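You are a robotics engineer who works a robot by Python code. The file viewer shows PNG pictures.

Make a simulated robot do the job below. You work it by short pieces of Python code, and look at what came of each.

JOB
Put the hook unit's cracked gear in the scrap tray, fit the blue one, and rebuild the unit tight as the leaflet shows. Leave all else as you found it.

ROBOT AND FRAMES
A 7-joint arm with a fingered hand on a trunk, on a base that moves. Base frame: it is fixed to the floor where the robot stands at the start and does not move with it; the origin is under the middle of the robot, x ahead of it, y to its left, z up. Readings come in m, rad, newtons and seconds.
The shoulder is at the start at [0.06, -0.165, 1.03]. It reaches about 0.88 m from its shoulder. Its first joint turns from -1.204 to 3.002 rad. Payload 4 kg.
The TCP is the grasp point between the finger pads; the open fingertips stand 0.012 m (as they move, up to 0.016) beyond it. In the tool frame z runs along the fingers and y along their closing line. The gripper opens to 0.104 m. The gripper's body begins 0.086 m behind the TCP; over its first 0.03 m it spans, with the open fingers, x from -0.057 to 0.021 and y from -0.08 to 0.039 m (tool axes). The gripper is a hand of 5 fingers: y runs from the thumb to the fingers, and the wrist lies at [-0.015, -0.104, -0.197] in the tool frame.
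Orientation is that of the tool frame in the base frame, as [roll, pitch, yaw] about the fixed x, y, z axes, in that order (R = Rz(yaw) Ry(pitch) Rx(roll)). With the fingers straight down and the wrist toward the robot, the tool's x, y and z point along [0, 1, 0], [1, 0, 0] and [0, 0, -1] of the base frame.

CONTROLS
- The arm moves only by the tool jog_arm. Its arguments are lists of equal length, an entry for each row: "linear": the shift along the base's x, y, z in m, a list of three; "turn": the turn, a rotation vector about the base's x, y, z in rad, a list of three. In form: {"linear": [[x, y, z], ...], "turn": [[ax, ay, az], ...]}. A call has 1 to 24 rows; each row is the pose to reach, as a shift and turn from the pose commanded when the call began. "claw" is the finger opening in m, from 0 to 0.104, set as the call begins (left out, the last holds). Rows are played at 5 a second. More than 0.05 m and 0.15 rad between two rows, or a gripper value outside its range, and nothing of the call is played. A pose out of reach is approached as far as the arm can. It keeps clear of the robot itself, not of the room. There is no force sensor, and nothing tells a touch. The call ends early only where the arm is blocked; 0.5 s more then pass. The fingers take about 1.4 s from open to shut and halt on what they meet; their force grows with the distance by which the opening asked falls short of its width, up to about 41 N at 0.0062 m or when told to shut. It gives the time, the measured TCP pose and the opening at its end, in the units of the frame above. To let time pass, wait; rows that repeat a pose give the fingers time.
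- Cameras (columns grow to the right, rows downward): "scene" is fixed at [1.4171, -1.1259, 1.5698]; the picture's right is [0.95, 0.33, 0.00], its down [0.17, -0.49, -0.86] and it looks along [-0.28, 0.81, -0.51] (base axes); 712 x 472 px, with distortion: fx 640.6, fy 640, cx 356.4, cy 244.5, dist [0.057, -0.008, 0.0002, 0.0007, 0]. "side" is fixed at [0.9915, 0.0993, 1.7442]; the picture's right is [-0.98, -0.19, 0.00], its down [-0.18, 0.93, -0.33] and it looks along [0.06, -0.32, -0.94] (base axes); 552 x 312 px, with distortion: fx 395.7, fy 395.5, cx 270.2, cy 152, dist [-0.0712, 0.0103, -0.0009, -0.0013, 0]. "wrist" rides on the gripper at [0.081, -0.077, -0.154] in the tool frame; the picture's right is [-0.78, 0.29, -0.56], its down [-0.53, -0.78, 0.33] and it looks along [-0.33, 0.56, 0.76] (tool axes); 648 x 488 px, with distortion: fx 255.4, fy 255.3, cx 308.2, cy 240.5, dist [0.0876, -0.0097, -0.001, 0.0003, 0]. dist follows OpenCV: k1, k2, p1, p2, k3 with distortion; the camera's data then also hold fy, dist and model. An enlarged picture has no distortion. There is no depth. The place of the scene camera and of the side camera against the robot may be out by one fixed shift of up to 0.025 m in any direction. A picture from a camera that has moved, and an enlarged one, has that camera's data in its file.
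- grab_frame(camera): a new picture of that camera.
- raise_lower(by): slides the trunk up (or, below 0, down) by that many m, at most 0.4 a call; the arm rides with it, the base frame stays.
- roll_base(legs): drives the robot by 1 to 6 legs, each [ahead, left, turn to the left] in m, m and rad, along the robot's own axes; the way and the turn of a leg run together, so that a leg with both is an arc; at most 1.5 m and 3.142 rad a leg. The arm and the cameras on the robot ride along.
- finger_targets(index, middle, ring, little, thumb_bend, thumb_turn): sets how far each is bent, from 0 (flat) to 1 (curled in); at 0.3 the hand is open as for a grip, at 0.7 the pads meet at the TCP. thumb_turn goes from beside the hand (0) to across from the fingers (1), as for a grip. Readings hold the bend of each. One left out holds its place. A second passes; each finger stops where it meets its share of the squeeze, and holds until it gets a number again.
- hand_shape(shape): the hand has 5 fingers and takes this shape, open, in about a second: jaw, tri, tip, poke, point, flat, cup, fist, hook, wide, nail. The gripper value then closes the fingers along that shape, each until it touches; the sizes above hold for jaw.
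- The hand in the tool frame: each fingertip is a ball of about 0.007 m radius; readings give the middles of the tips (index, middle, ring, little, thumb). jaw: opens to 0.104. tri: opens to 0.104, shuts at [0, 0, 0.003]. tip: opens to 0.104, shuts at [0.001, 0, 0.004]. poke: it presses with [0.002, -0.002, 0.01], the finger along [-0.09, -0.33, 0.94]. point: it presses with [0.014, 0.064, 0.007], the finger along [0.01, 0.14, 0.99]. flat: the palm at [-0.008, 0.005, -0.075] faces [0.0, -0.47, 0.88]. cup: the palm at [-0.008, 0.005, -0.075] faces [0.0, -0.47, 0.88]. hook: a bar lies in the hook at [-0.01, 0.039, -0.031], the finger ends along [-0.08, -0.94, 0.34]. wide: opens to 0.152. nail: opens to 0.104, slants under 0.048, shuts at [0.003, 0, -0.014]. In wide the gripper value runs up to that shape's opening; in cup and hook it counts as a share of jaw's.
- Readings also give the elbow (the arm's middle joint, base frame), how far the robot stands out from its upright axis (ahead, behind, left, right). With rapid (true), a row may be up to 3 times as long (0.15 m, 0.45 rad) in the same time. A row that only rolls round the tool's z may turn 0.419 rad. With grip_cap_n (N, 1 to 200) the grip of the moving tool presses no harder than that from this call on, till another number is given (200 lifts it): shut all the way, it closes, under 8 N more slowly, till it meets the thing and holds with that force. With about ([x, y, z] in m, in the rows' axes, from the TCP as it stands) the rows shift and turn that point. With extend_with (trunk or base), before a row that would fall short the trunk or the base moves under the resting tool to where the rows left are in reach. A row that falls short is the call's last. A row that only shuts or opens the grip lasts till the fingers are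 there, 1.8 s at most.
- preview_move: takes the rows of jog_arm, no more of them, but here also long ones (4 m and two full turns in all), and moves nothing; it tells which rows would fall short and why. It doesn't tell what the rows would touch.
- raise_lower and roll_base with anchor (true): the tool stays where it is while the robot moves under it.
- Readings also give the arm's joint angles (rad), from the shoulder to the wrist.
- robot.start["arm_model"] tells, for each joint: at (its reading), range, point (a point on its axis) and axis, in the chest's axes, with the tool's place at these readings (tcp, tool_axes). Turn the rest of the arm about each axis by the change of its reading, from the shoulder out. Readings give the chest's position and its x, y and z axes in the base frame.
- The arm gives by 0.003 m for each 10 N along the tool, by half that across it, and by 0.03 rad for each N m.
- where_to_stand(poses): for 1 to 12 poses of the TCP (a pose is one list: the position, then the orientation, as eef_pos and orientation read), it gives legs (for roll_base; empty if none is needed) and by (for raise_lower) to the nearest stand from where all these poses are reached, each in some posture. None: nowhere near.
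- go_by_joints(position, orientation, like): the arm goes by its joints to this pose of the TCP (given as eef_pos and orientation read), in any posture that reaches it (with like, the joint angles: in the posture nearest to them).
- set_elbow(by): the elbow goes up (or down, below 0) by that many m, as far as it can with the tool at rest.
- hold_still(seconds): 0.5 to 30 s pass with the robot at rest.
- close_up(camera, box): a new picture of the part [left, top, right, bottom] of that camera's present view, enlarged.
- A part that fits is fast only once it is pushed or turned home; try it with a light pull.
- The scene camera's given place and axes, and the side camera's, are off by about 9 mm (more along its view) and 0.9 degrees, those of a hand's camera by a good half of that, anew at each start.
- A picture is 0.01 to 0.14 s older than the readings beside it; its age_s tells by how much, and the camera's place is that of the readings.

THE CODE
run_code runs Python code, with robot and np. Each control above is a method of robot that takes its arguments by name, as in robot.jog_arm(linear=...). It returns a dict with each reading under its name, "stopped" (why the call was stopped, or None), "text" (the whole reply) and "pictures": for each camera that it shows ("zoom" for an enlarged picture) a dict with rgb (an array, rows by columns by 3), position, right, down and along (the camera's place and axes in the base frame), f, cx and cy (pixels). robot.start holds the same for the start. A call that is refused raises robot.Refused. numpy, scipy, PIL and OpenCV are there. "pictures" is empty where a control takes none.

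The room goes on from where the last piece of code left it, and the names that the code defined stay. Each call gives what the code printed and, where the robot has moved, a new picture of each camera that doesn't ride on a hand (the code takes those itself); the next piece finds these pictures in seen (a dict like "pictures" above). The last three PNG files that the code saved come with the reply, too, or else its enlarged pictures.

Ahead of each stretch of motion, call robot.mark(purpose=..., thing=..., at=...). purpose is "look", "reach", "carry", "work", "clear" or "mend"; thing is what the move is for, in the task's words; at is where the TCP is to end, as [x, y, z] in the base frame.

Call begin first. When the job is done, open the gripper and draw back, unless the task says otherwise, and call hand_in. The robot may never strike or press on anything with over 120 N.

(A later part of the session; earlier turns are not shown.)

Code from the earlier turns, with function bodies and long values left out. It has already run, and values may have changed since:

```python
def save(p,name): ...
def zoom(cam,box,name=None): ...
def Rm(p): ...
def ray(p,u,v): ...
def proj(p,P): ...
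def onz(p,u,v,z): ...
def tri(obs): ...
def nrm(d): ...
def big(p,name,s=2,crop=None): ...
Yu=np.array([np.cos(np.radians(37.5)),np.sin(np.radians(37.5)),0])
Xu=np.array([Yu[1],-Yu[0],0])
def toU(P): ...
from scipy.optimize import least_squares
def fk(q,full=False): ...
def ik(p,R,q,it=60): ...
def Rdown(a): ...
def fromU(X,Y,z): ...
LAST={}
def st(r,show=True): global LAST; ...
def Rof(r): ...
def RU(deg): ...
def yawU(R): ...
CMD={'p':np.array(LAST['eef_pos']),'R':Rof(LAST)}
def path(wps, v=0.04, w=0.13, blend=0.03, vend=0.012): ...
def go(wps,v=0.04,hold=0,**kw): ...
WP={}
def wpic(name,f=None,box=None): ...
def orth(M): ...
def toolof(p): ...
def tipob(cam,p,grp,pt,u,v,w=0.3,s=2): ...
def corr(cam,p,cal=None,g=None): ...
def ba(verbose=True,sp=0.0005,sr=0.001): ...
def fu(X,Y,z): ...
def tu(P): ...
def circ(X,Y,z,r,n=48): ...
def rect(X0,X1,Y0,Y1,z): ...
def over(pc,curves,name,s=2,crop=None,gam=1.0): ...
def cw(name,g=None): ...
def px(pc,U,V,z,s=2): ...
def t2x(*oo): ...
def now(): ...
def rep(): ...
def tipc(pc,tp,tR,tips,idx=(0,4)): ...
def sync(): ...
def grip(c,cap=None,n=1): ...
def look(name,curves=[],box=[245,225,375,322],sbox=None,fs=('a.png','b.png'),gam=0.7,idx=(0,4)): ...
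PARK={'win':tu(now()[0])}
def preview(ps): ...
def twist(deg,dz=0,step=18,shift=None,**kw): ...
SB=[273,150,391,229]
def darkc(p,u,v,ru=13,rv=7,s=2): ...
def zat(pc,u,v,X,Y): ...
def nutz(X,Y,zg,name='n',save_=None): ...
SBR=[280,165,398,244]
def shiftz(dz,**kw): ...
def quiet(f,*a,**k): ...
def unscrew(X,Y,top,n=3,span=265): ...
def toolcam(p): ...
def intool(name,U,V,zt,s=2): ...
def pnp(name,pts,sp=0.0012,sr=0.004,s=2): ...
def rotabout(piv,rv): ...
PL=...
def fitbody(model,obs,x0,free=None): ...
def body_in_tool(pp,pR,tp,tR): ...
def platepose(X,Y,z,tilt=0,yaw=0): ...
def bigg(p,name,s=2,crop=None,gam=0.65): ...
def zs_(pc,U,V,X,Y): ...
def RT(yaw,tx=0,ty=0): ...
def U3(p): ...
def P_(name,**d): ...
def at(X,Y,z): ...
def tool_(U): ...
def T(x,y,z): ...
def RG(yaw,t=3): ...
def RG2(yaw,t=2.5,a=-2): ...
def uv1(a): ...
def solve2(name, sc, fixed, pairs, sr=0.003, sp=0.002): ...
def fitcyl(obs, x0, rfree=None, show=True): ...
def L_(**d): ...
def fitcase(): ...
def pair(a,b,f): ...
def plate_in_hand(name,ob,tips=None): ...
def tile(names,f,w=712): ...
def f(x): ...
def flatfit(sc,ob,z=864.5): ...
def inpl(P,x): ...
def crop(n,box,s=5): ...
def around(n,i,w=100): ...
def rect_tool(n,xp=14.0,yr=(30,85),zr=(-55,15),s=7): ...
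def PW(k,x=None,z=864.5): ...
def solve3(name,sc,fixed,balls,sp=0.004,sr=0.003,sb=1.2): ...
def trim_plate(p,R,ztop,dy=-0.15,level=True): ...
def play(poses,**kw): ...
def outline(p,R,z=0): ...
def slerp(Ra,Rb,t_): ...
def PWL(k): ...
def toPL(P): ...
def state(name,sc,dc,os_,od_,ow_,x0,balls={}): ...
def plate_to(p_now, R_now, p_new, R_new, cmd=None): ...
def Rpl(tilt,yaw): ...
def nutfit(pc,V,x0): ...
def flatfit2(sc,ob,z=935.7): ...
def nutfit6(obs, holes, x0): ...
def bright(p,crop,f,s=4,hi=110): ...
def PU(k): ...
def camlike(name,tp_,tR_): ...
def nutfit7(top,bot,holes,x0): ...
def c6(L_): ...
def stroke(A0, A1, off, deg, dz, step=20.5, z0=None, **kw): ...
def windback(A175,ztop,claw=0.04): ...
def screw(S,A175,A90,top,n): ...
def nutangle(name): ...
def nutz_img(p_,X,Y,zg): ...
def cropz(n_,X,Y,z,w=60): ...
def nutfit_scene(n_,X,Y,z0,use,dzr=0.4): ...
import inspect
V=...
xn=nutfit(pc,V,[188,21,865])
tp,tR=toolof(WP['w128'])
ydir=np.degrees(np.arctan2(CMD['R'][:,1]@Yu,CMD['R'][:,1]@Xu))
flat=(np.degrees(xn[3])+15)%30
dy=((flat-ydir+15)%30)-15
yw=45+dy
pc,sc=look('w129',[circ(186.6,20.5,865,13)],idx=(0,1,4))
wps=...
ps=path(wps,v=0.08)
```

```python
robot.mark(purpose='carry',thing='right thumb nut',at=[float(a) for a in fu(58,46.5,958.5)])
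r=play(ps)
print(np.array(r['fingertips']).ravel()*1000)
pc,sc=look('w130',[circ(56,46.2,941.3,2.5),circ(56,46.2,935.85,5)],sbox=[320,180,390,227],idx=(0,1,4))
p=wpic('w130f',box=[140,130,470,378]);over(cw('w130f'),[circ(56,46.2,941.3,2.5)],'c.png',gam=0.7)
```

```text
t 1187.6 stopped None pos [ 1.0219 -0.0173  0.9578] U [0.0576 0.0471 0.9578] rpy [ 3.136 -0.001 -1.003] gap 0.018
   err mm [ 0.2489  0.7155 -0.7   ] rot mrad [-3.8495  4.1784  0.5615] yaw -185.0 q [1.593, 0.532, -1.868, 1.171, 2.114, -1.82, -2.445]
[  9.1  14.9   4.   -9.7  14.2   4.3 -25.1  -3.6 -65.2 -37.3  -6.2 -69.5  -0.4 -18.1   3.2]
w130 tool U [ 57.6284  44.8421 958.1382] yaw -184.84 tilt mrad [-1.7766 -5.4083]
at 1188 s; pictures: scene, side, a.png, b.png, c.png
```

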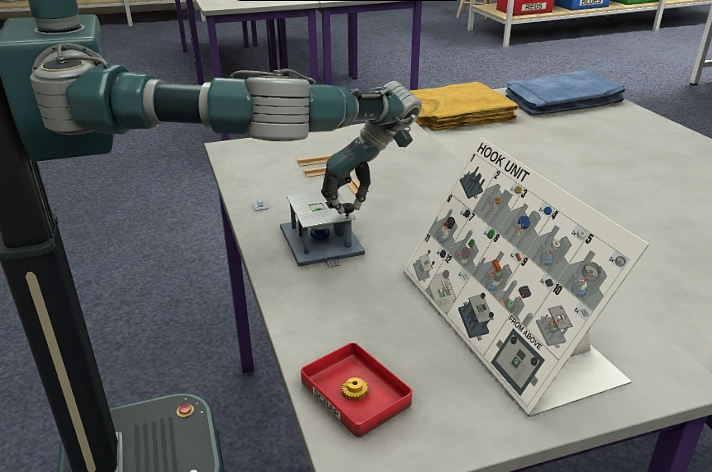

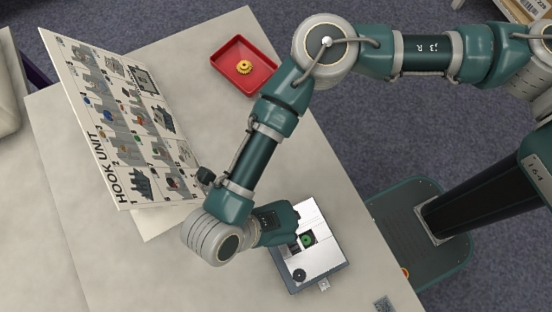

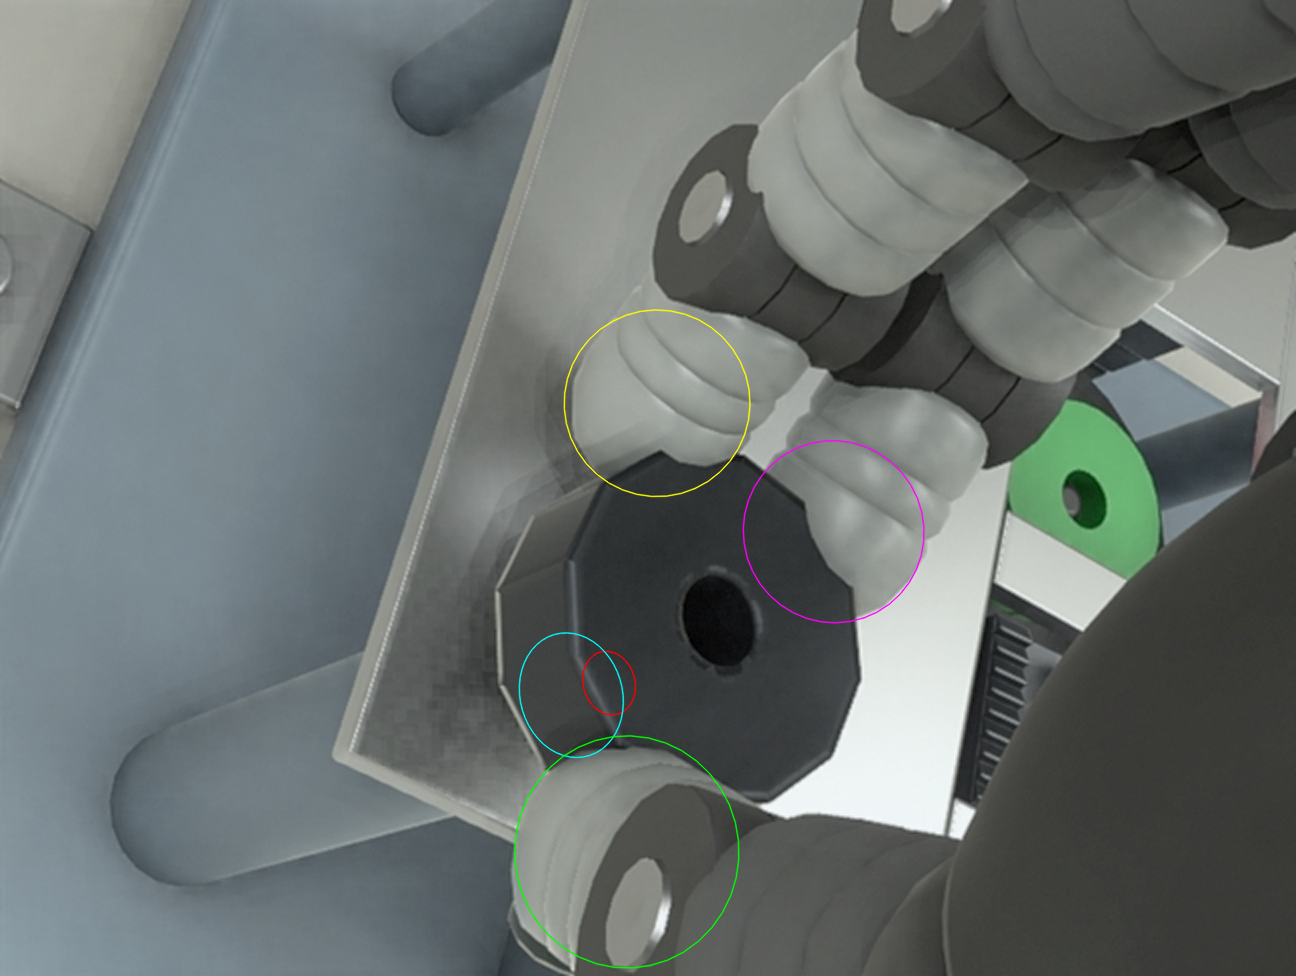

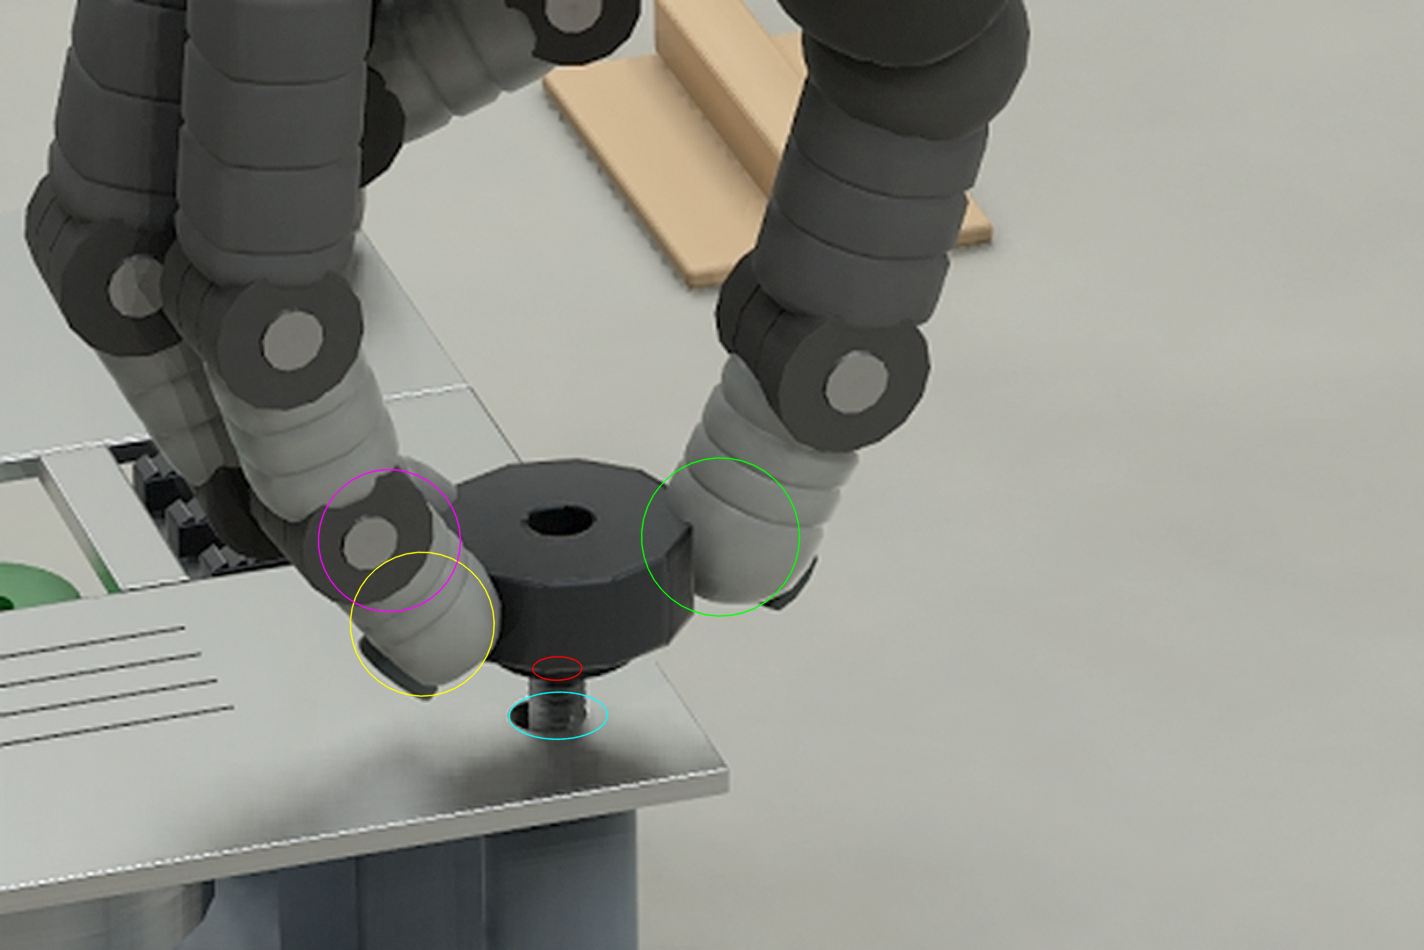

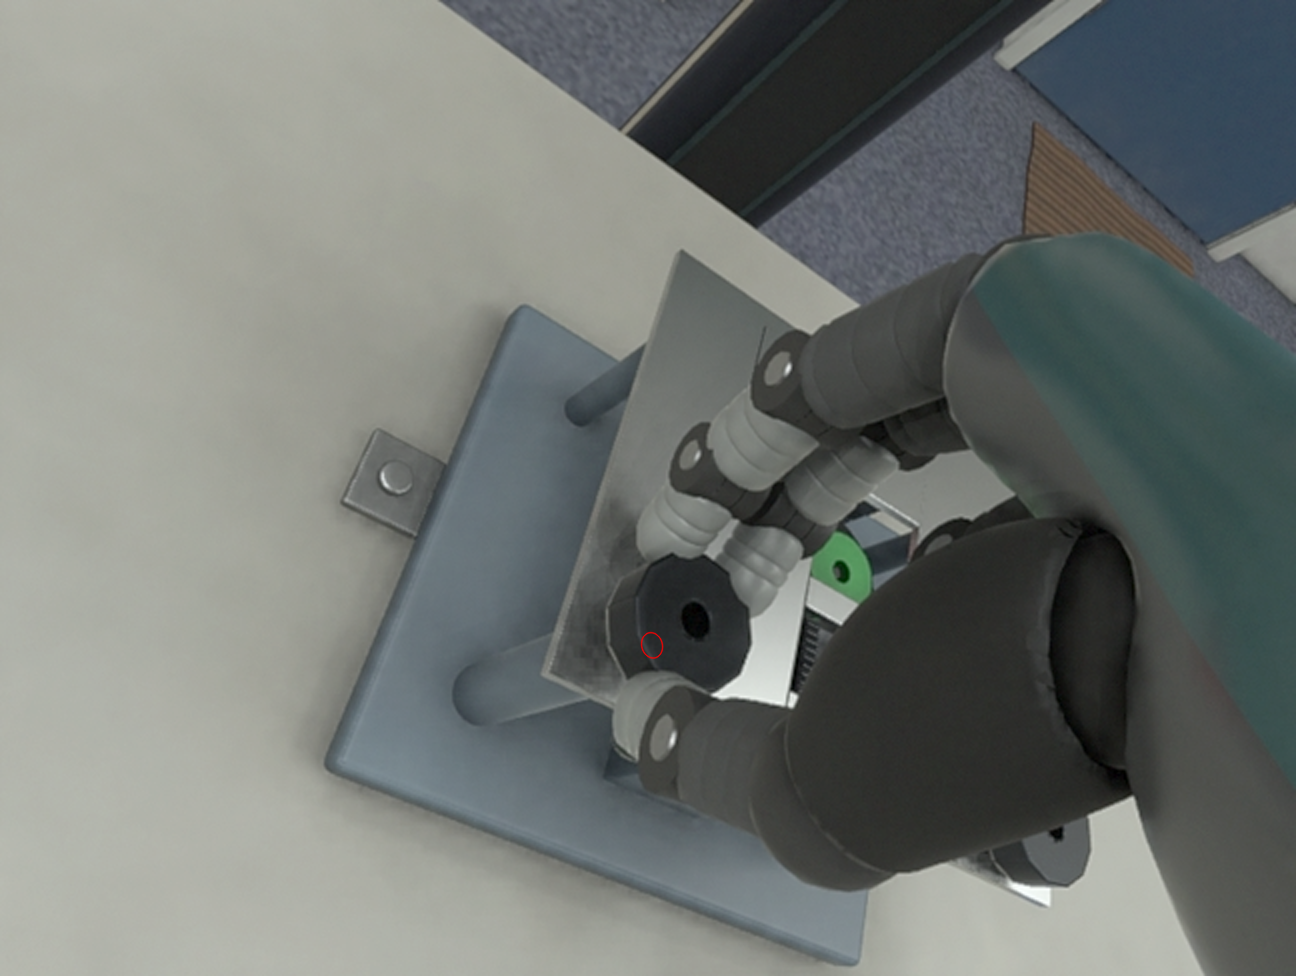

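```python
pcw=cw('w130');pcf=cw('w130f')
for k in PL: print(k,np.round(proj(pcw,PU(k))[0]*2+.5),np.round(proj(pcf,PU(k))[0]*2+.5),np.round(proj(sc,PU(k))[0]*2+.5))
```

```text
FL [1640.  365.] [1064.  518.] [-671.  317.]
FR [ 687. -293.] [683. 255.] [-340.  947.]
BL [1605. 1347.] [1050.  910.] [316. 165.]
BR [354. 767.] [550. 679.] [730. 768.]
hL [1498. 1147.] [1007.  831.] [241. 248.]
hR [577. 690.] [639. 648.] [552. 714.]
sLb [1191. 1155.] [884. 834.] [469. 387.]
sRb [ 916. 1028.] [774. 783.] [561. 521.]
sLf [1313.  139.] [933. 428.] [-549.  549.]
sRf [1103.   -6.] [849. 370.] [-476.  689.]
winLb [1250.  663.] [908. 637.] [ 39. 456.]
winLf [1282.  399.] [920. 532.] [-237.  499.]
slotLf [1242.  731.] [904. 664.] [104. 445.]
slotRf [995. 593.] [806. 609.] [190. 581.]
slotLb [1216.  947.] [894. 751.] [299. 414.]
slotRb [955. 814.] [790. 697.] [388. 549.]
winRb [1007.  524.] [811. 581.] [123. 592.]
winRf [1056.  256.] [830. 474.] [-158.  637.]
FRu [ 670. -279.] [676. 261.] [-338.  974.]
BRu [335. 773.] [542. 681.] [730. 794.]
BLu [1579. 1347.] [1039.  910.] [317. 190.]
FLu [1619.  372.] [1055.  521.] [-670.  341.]
hRu [557. 696.] [631. 650.] [552. 740.]
hLu [1473. 1149.] [997. 831.] [242. 273.]
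at 1188 s; pictures: none, as the robot has not moved
```

```python
def f2z(U,V):
    # pick in the wide picture -> same ray in the narrow picture
    d=ray(pcf,*uv1((U,V)));return tuple(proj(pcw,pcf['position']+d*0.2)[0]*2+.5)
fixed=[(PU('BR'),(351,753)),(PU('BRu'),(333,758)),(PU('winRb'),(1008,511)),(PU('winLf'),(1278,385)),(PU('FR'),f2z(682,250)),(PU('BL'),f2z(1050,906))]
tp,tR,pc2=solve2('w130',sc,fixed,[((719,620),(560,520))])
print(t2x((pc2,719,620),(sc,560,520)))
V=[(661,450),(739,453),(805,502),(853,588),(860,677),(832,756),(766,801)]
V=[(661,450),(739,453),(805,502),(853,588),(860,677),(832,756),(766,801),None,(619,743),(574,655),(571,561),(599,481)]
def nutfitN(pc_,V,x0):
    def f_(x_):
        r_=[]
        for i,a in enumerate(V):
            if a is None: continue
            an=x_[3]-i*np.pi/6
            r_+=list(proj(pc_,fu(x_[0]+13.45*np.cos(an),x_[1]+13.45*np.sin(an),x_[2]))[0]-uv1(a))
        return r_
    a0=px(pc_,*V[0],x0[2]);s_=least_squares(f_,list(x0)+[np.arctan2(a0[1]-x0[1],a0[0]-x0[0])],x_scale=[1,1,1,.05])
    print('nut',s_.x[:3],'vertex angle',np.degrees(s_.x[3])%30,'rms',np.sqrt(np.mean(s_.fun**2)));return s_.x
xn=nutfitN(pc2,V,[56,46,959])
print('stud in scene',px(sc,558,716,935.85))
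over(pc2,[circ(xn[0],xn[1],xn[2],13),circ(xn[0],xn[1],xn[2]-10.5,13.2),circ(xn[0],xn[1],xn[2],3)],'a.png',gam=0.7)
over(sc,[circ(xn[0],xn[1],xn[2],13),circ(xn[0],xn[1],xn[2]-10.5,13.2),circ(xn[0],xn[1],xn[2],3),circ(xn[0],xn[1],xn[2]-14.4,8)],'b.png',gam=0.7)
```

```text
w130 tool [ 56.7557  45.6226 957.5192] vs cmd [-1.2443 -0.8774 -0.9808] yaw -184.88 tilt [-1.5 -6.5] res [ 0.4 -0.4 -0.2  0.5 -1.8 -0.   2.   1.7 -0.5 -0.6 -0.2 -0.7 -1. ]
(array([ 57.5846,  46.4355, 958.9042]), array([0.15, 0.15]))
nut [ 57.2091  46.0952 957.7747] vertex angle 5.6509090083497355 rms 1.4439903381390997
stud in scene [ 56.1902  46.1678 935.85  ]
at 1188 s; pictures: a.png, b.png
```

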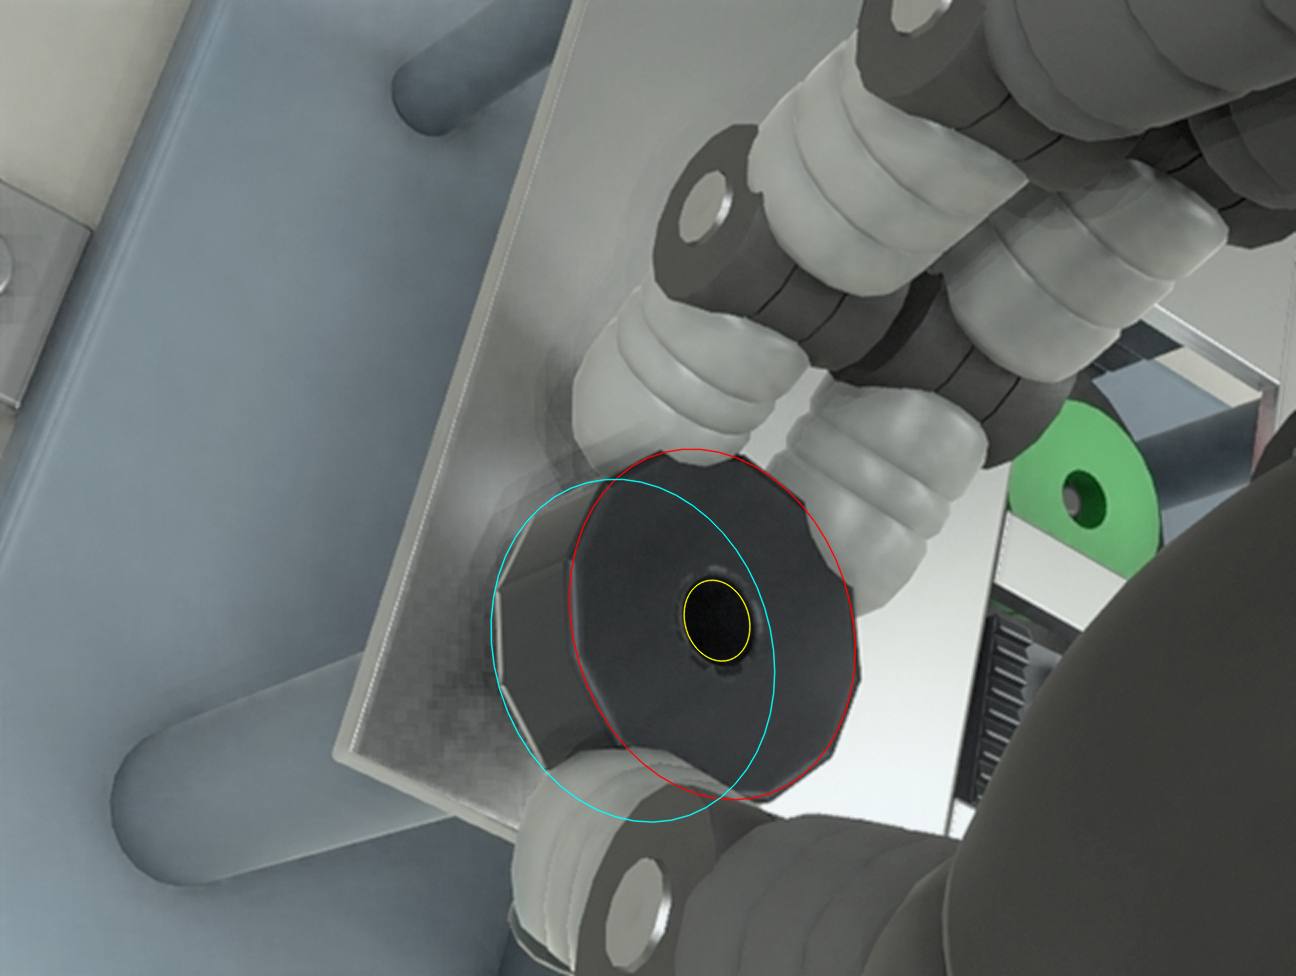

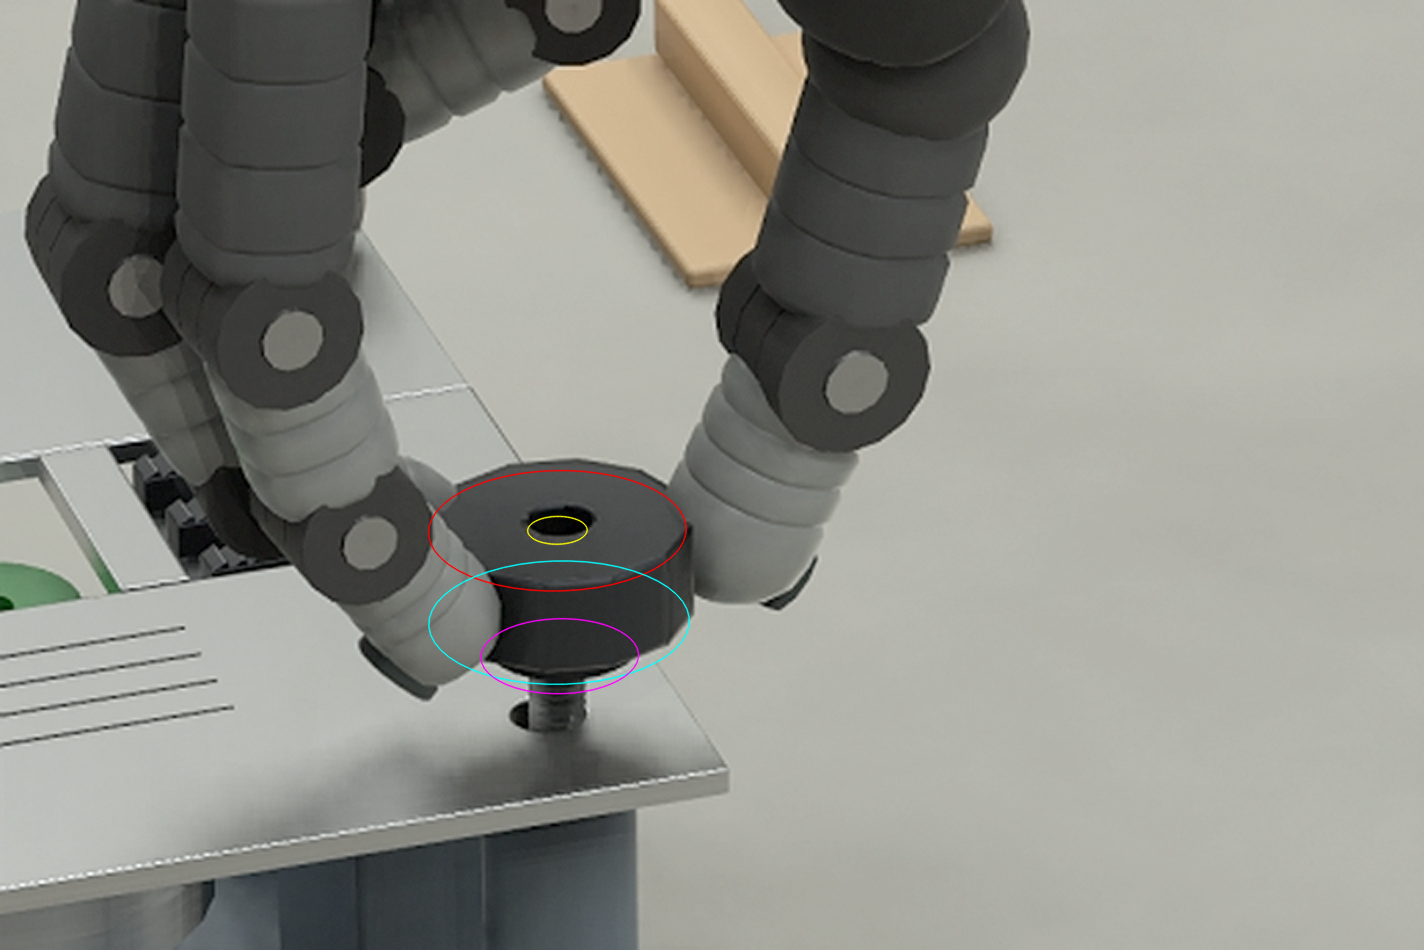

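```python
robot.mark(purpose='carry',thing='right thumb nut',at=[float(a) for a in fu(56.4,46.25,953.9)])
play([(fu(56.8,46.3,957.6),RU(175)),(fu(56.4,46.25,956.4),RU(175))])
pc,sc=look('w131',[circ(56,46.2,941.3,2.5)],sbox=[320,180,390,227],idx=())
```

```text
t 1188.5 stopped None pos [ 1.0207 -0.0162  0.9547] U [0.056  0.0469 0.9547] rpy [ 3.138  0.001 -1.003] gap 0.0187
   err mm [ 0.2213  0.6984 -1.7   ] rot mrad [-1.0879  3.567   0.5661] yaw -185.0 q [1.588, 0.529, -1.864, 1.171, 2.11, -1.817, -2.442]
w131 tool U [ 54.4734  44.5414 955.0246] yaw -184.81 tilt mrad [-1.0091 -4.7529]
at 1188 s; pictures: scene, side, a.png, b.png
```

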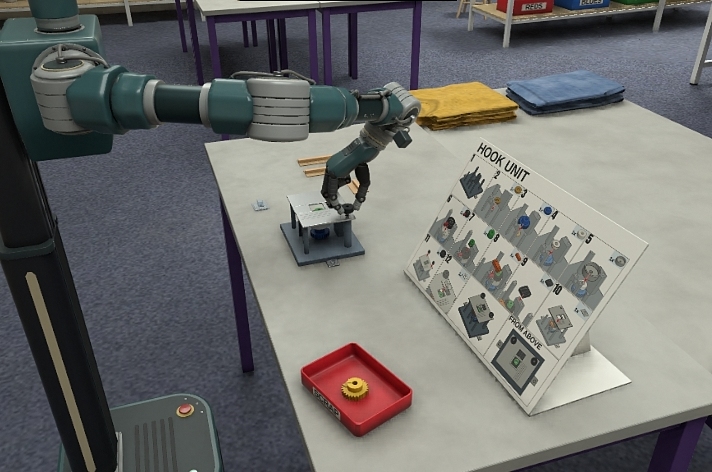

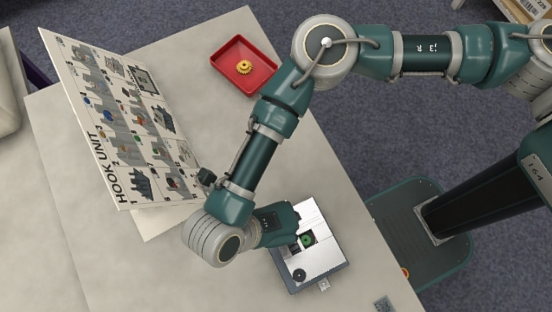

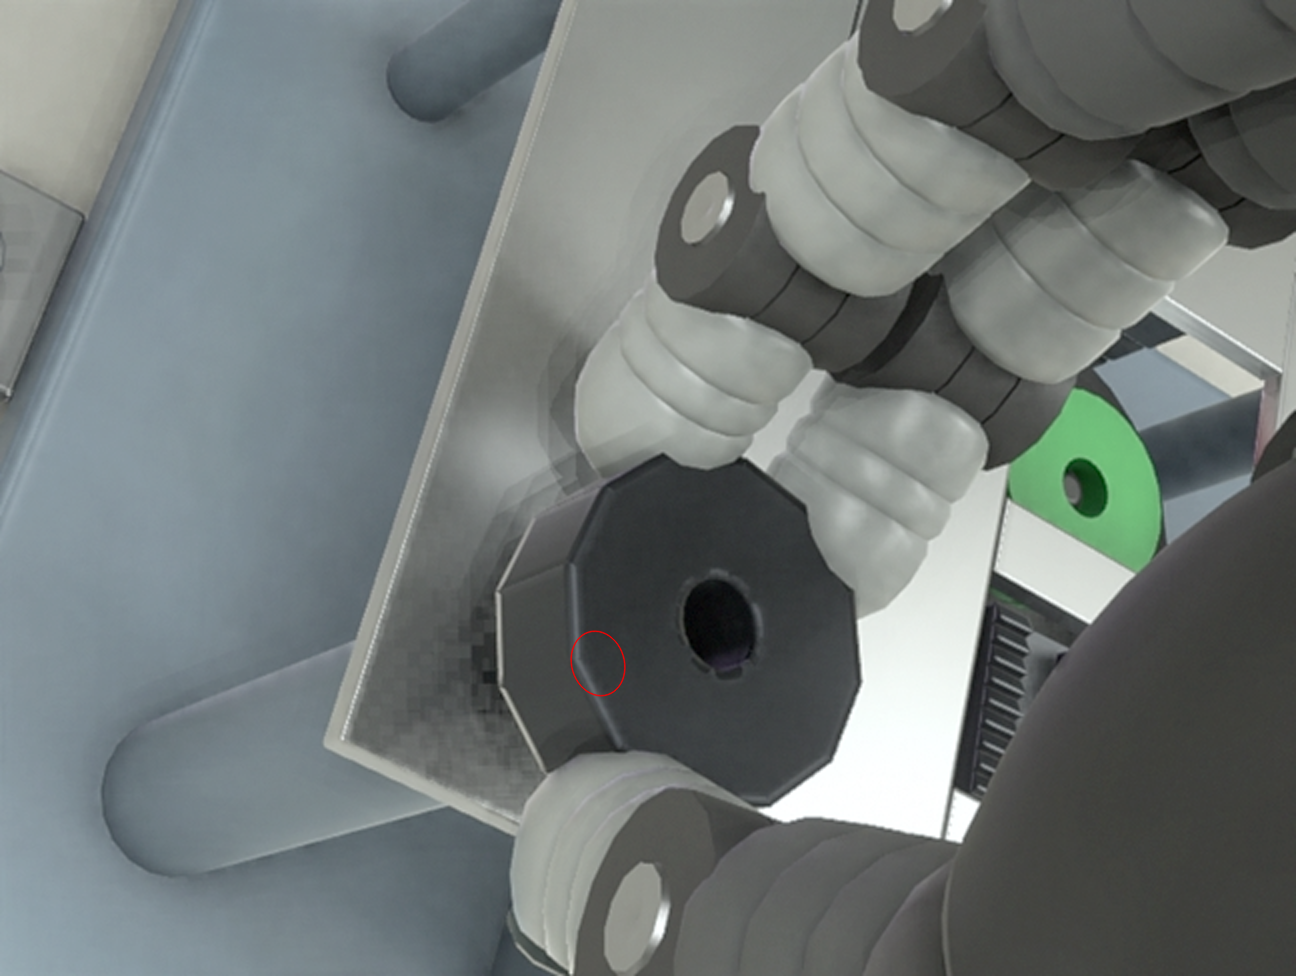

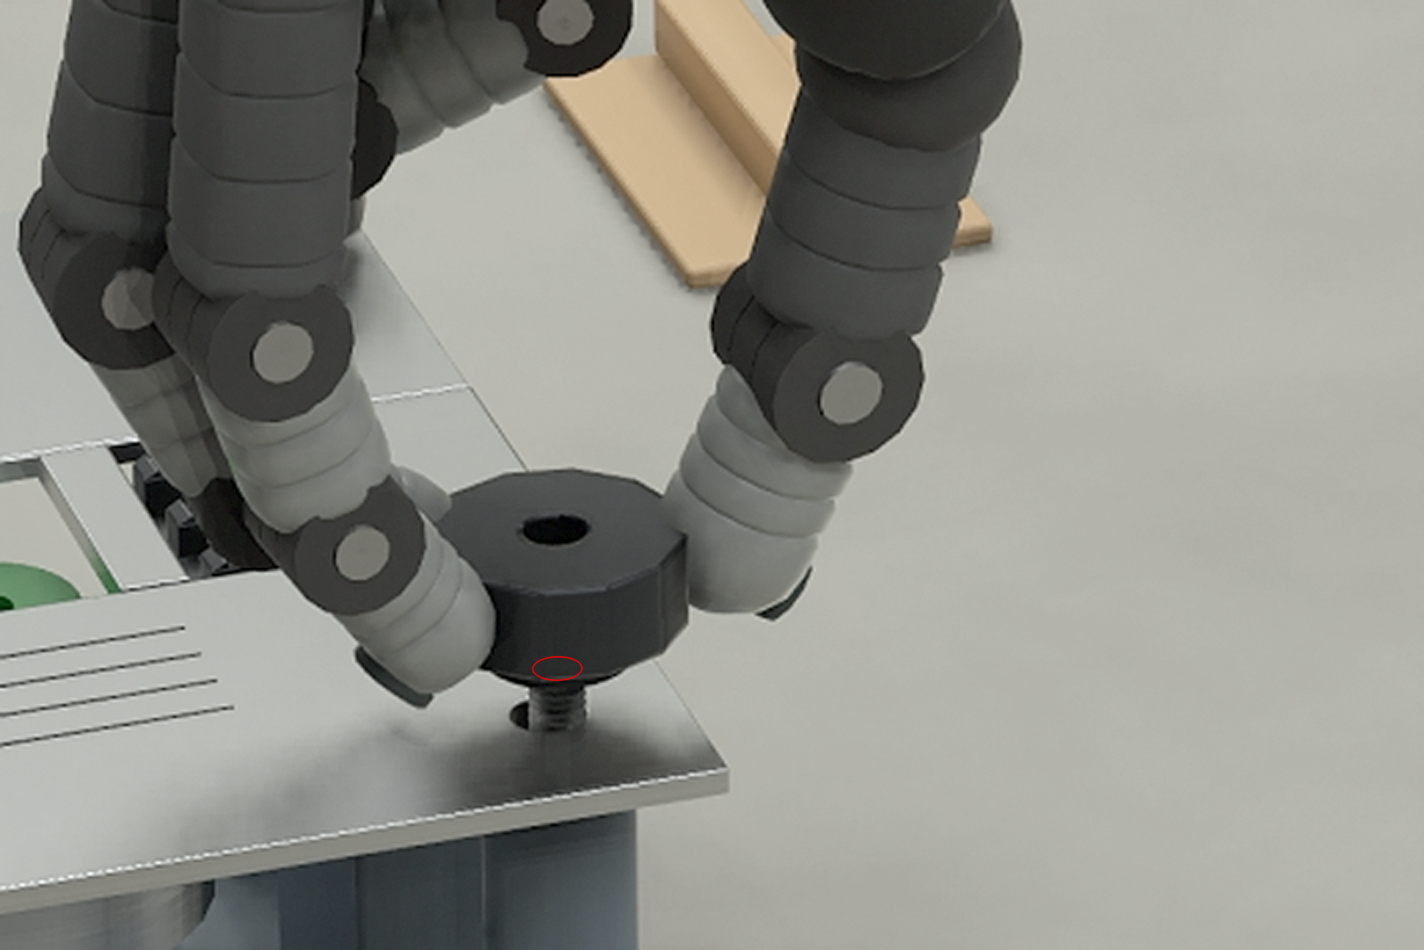

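```python
fixed=[(PU('BR'),(342,740)),(PU('BRu'),(324,745)),(PU('winRb'),(1008,498)),(PU('winLf'),(1281,371))]
tp,tR,pc2=solve2('w131',sc,fixed,[((720,624),(555,529))])
print(t2x((pc2,720,624),(sc,555,529)))
print(LAST['fingertips'])
```

```text
w131 tool [ 54.7313  45.4574 955.2814] vs cmd [-1.6687 -0.7926 -1.1186] yaw -184.97 tilt [-1.6 -5. ] res [ 0.5 -0.4 -0.2  0.7 -2.  -1.1  1.6  1.1 -1.1]
(array([ 55.4583,  46.5608, 956.7873]), array([0.16, 0.16]))
[[0.0091, 0.0149, 0.004], [-0.0097, 0.0142, 0.0043], [-0.0251, -0.0036, -0.0652], [-0.0373, -0.0062, -0.0695], [-0.0004, -0.0181, 0.0032]]
at 1188 s; pictures: none, as the robot has not moved
```

```python
play([(fu(57.0,46.1,955.5),RU(175)),(fu(57.0,46.1,954.6),RU(175)),(fu(57.0,46.1,953.8),RU(175))])
pc,sc=look('w132',[circ(56,46.2,954.3,3),circ(56,46.2,954.3,13)],sbox=[320,180,390,227],idx=())
print(LAST['fingertips'])
```

```text
t 1189.3 stopped None pos [ 1.02   -0.0157  0.9526] U [0.0552 0.0466 0.9526] rpy [ 3.136  0.001 -1.003] gap 0.0187
   err mm [-0.725   1.7657 -1.2   ] rot mrad [-2.163   5.2535  0.5671] yaw -185.0 q [1.585, 0.527, -1.864, 1.168, 2.108, -1.815, -2.443]
w132 tool U [ 55.7212  44.3038 955.2242] yaw -184.94 tilt mrad [-2.4981 -4.3281]
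[[0.0091, 0.0149, 0.004], [-0.0097, 0.0142, 0.0043], [-0.0251, -0.0036, -0.0652], [-0.0373, -0.0062, -0.0695], [-0.0004, -0.0181, 0.0032]]
at 1189 s; pictures: scene, side, a.png, b.png
```

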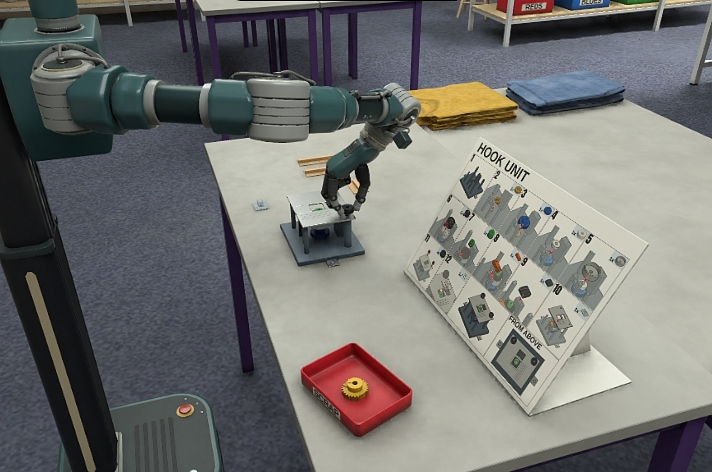

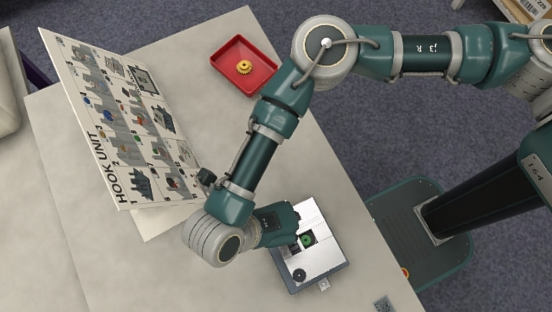

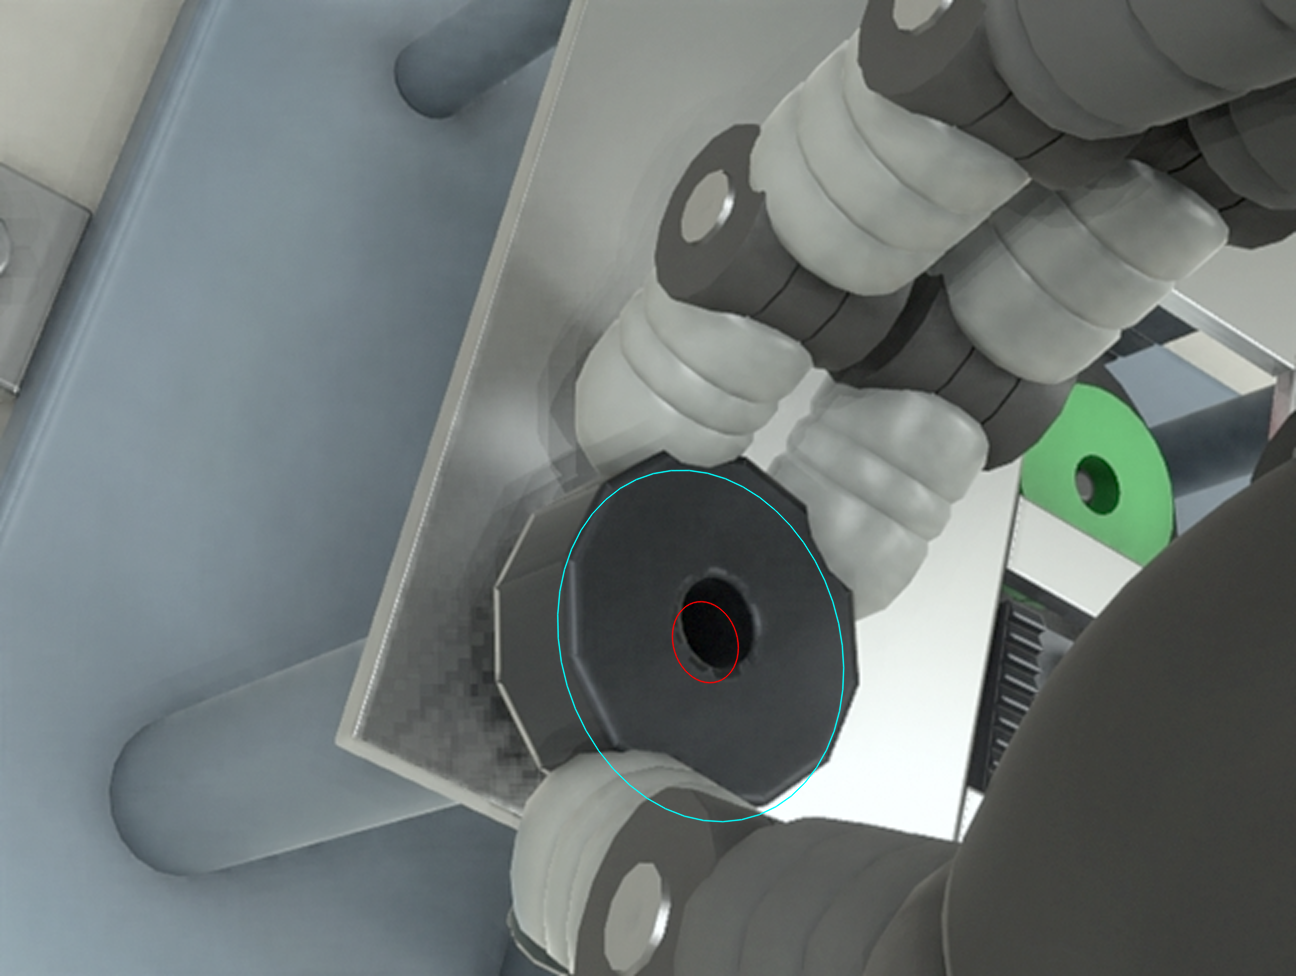

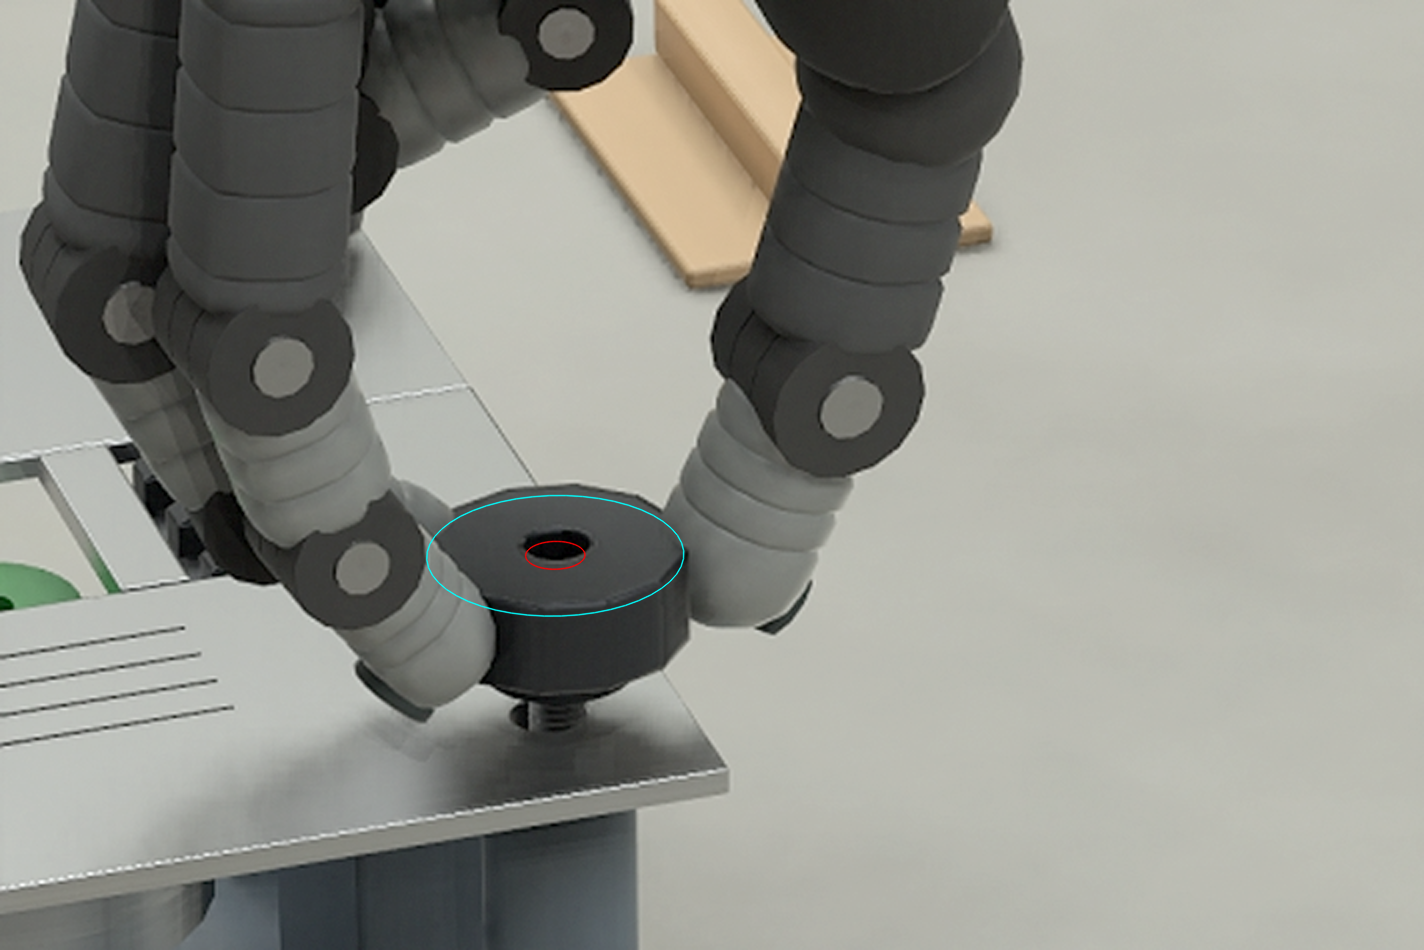

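```python
fixed=[(PU('BR'),(354,738)),(PU('BRu'),(335,743)),(PU('winRb'),(1021,494)),(PU('winLf'),(1294,368))]
tp,tR,pc2=solve2('w132',sc,fixed,[((718,622),(556,545))])
print(t2x((pc2,718,622),(sc,556,545)))
print(zat(sc,556,545,56,46.2))
```

```text
w132 tool [ 54.8227  45.3481 953.5222] vs cmd [-2.1773 -0.7519 -0.2778] yaw -184.99 tilt [-2.8 -4.3] res [ 0.3 -0.4  0.2  0.7 -2.1 -0.5  1.4  0.5 -0.9]
(array([ 55.8875,  46.4861, 955.2054]), array([0.14, 0.14]))
[ 75.4148  99.5262 892.0115]
at 1189 s; pictures: none, as the robot has not moved
```

```python
print(SBR,SB)
z=nutz(55.8,46.2,955,name='n132',save_='a.png')
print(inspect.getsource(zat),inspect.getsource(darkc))
```

```text
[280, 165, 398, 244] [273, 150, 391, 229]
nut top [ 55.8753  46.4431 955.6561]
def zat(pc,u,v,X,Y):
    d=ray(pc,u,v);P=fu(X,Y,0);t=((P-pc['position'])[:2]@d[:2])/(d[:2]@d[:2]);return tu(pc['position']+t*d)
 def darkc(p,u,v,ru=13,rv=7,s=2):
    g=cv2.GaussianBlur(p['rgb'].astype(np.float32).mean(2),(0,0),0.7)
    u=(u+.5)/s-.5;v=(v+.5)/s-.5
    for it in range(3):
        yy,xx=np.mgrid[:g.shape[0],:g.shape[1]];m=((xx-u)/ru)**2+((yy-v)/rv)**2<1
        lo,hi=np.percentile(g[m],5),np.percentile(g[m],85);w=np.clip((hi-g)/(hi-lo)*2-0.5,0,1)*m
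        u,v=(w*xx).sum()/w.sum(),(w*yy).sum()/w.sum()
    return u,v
at 1189 s; pictures: a.png
```

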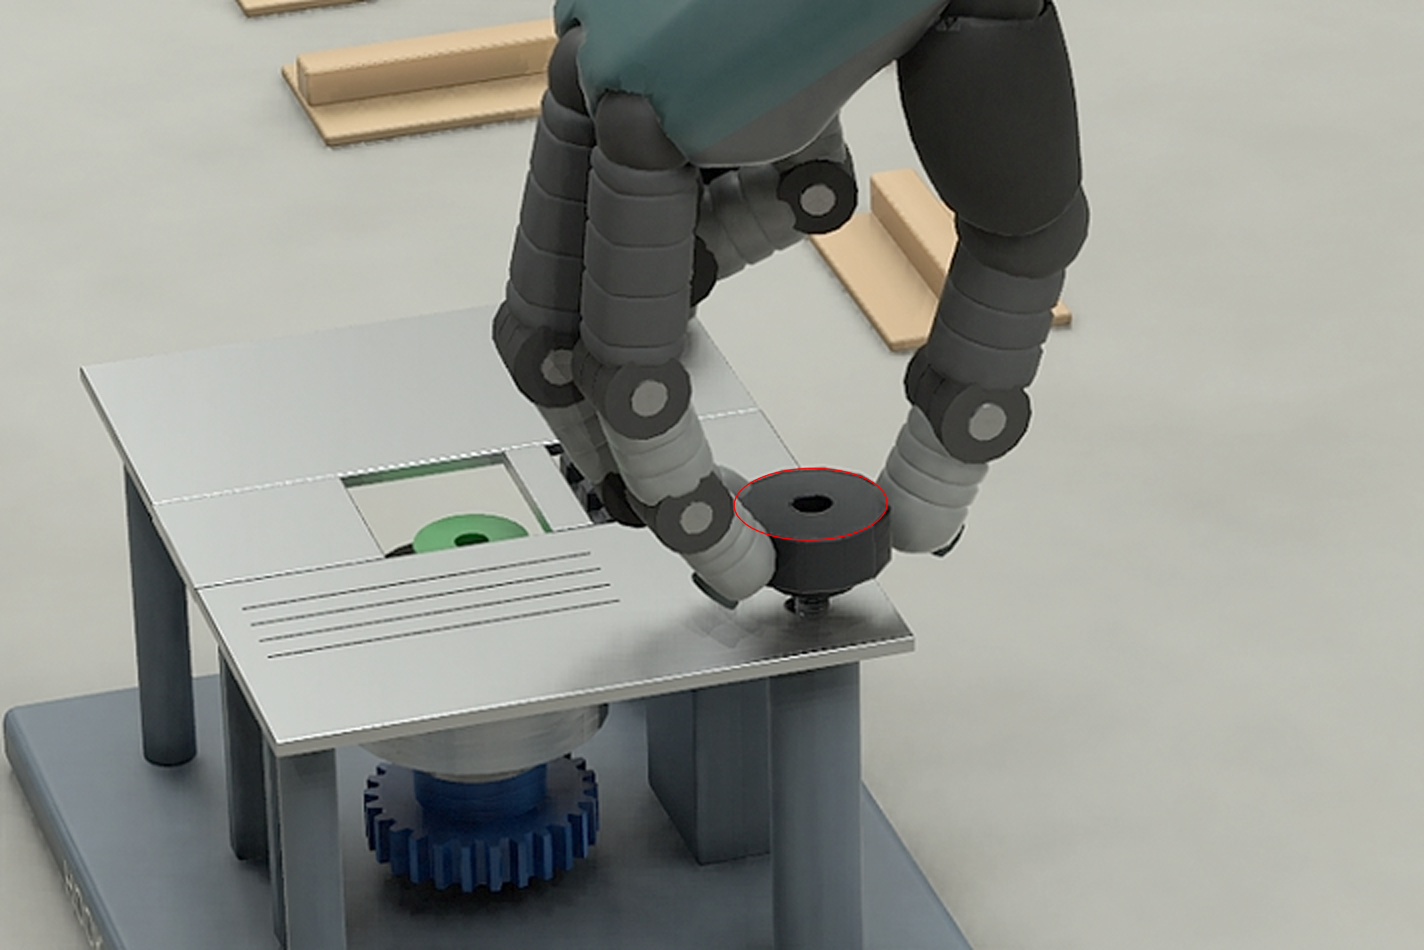

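```python
robot.mark(purpose='work',thing='right thumb nut',at=[float(a) for a in fu(56.5,46.5,952.2)])
off=np.array([1.2,1.14])
stroke((57.9,47.0),(57.1,47.0),off,-123,-1.3)
print(LAST['fingertips'])
z=nutz(55.8,46.2,954.5,name='n133',save_='c.png')
pc,sc=look('w133',[circ(56,46.2,954,3),circ(56,46.2,954,13)],sbox=[320,180,390,227],idx=())
```

```text
t 1191.1 stopped None pos [ 1.022  -0.0154  0.952 ] U [0.0561 0.0484 0.952 ] rpy [3.139 0.    3.13 ] gap 0.0177
   err mm [-0.6067  0.3665 -0.5   ] rot mrad [ 2.5925 -0.0263 -2.866 ] yaw 51.8 q [1.836, 1.026, -2.164, 1.854, 1.758, -0.545, -0.241]
[[0.0095, 0.0139, 0.003], [-0.0096, 0.0126, 0.0028], [-0.025, -0.0041, -0.0661], [-0.0368, -0.0049, -0.0722], [0.0003, -0.0189, 0.0031]]
nut top [ 55.7201  45.9416 954.1535]
w133 tool U [ 54.8325  46.6559 954.0335] yaw 52.03 tilt mrad [-4.2668  2.5428]
at 1191 s; pictures: scene, side, c.png, a.png, b.png
```

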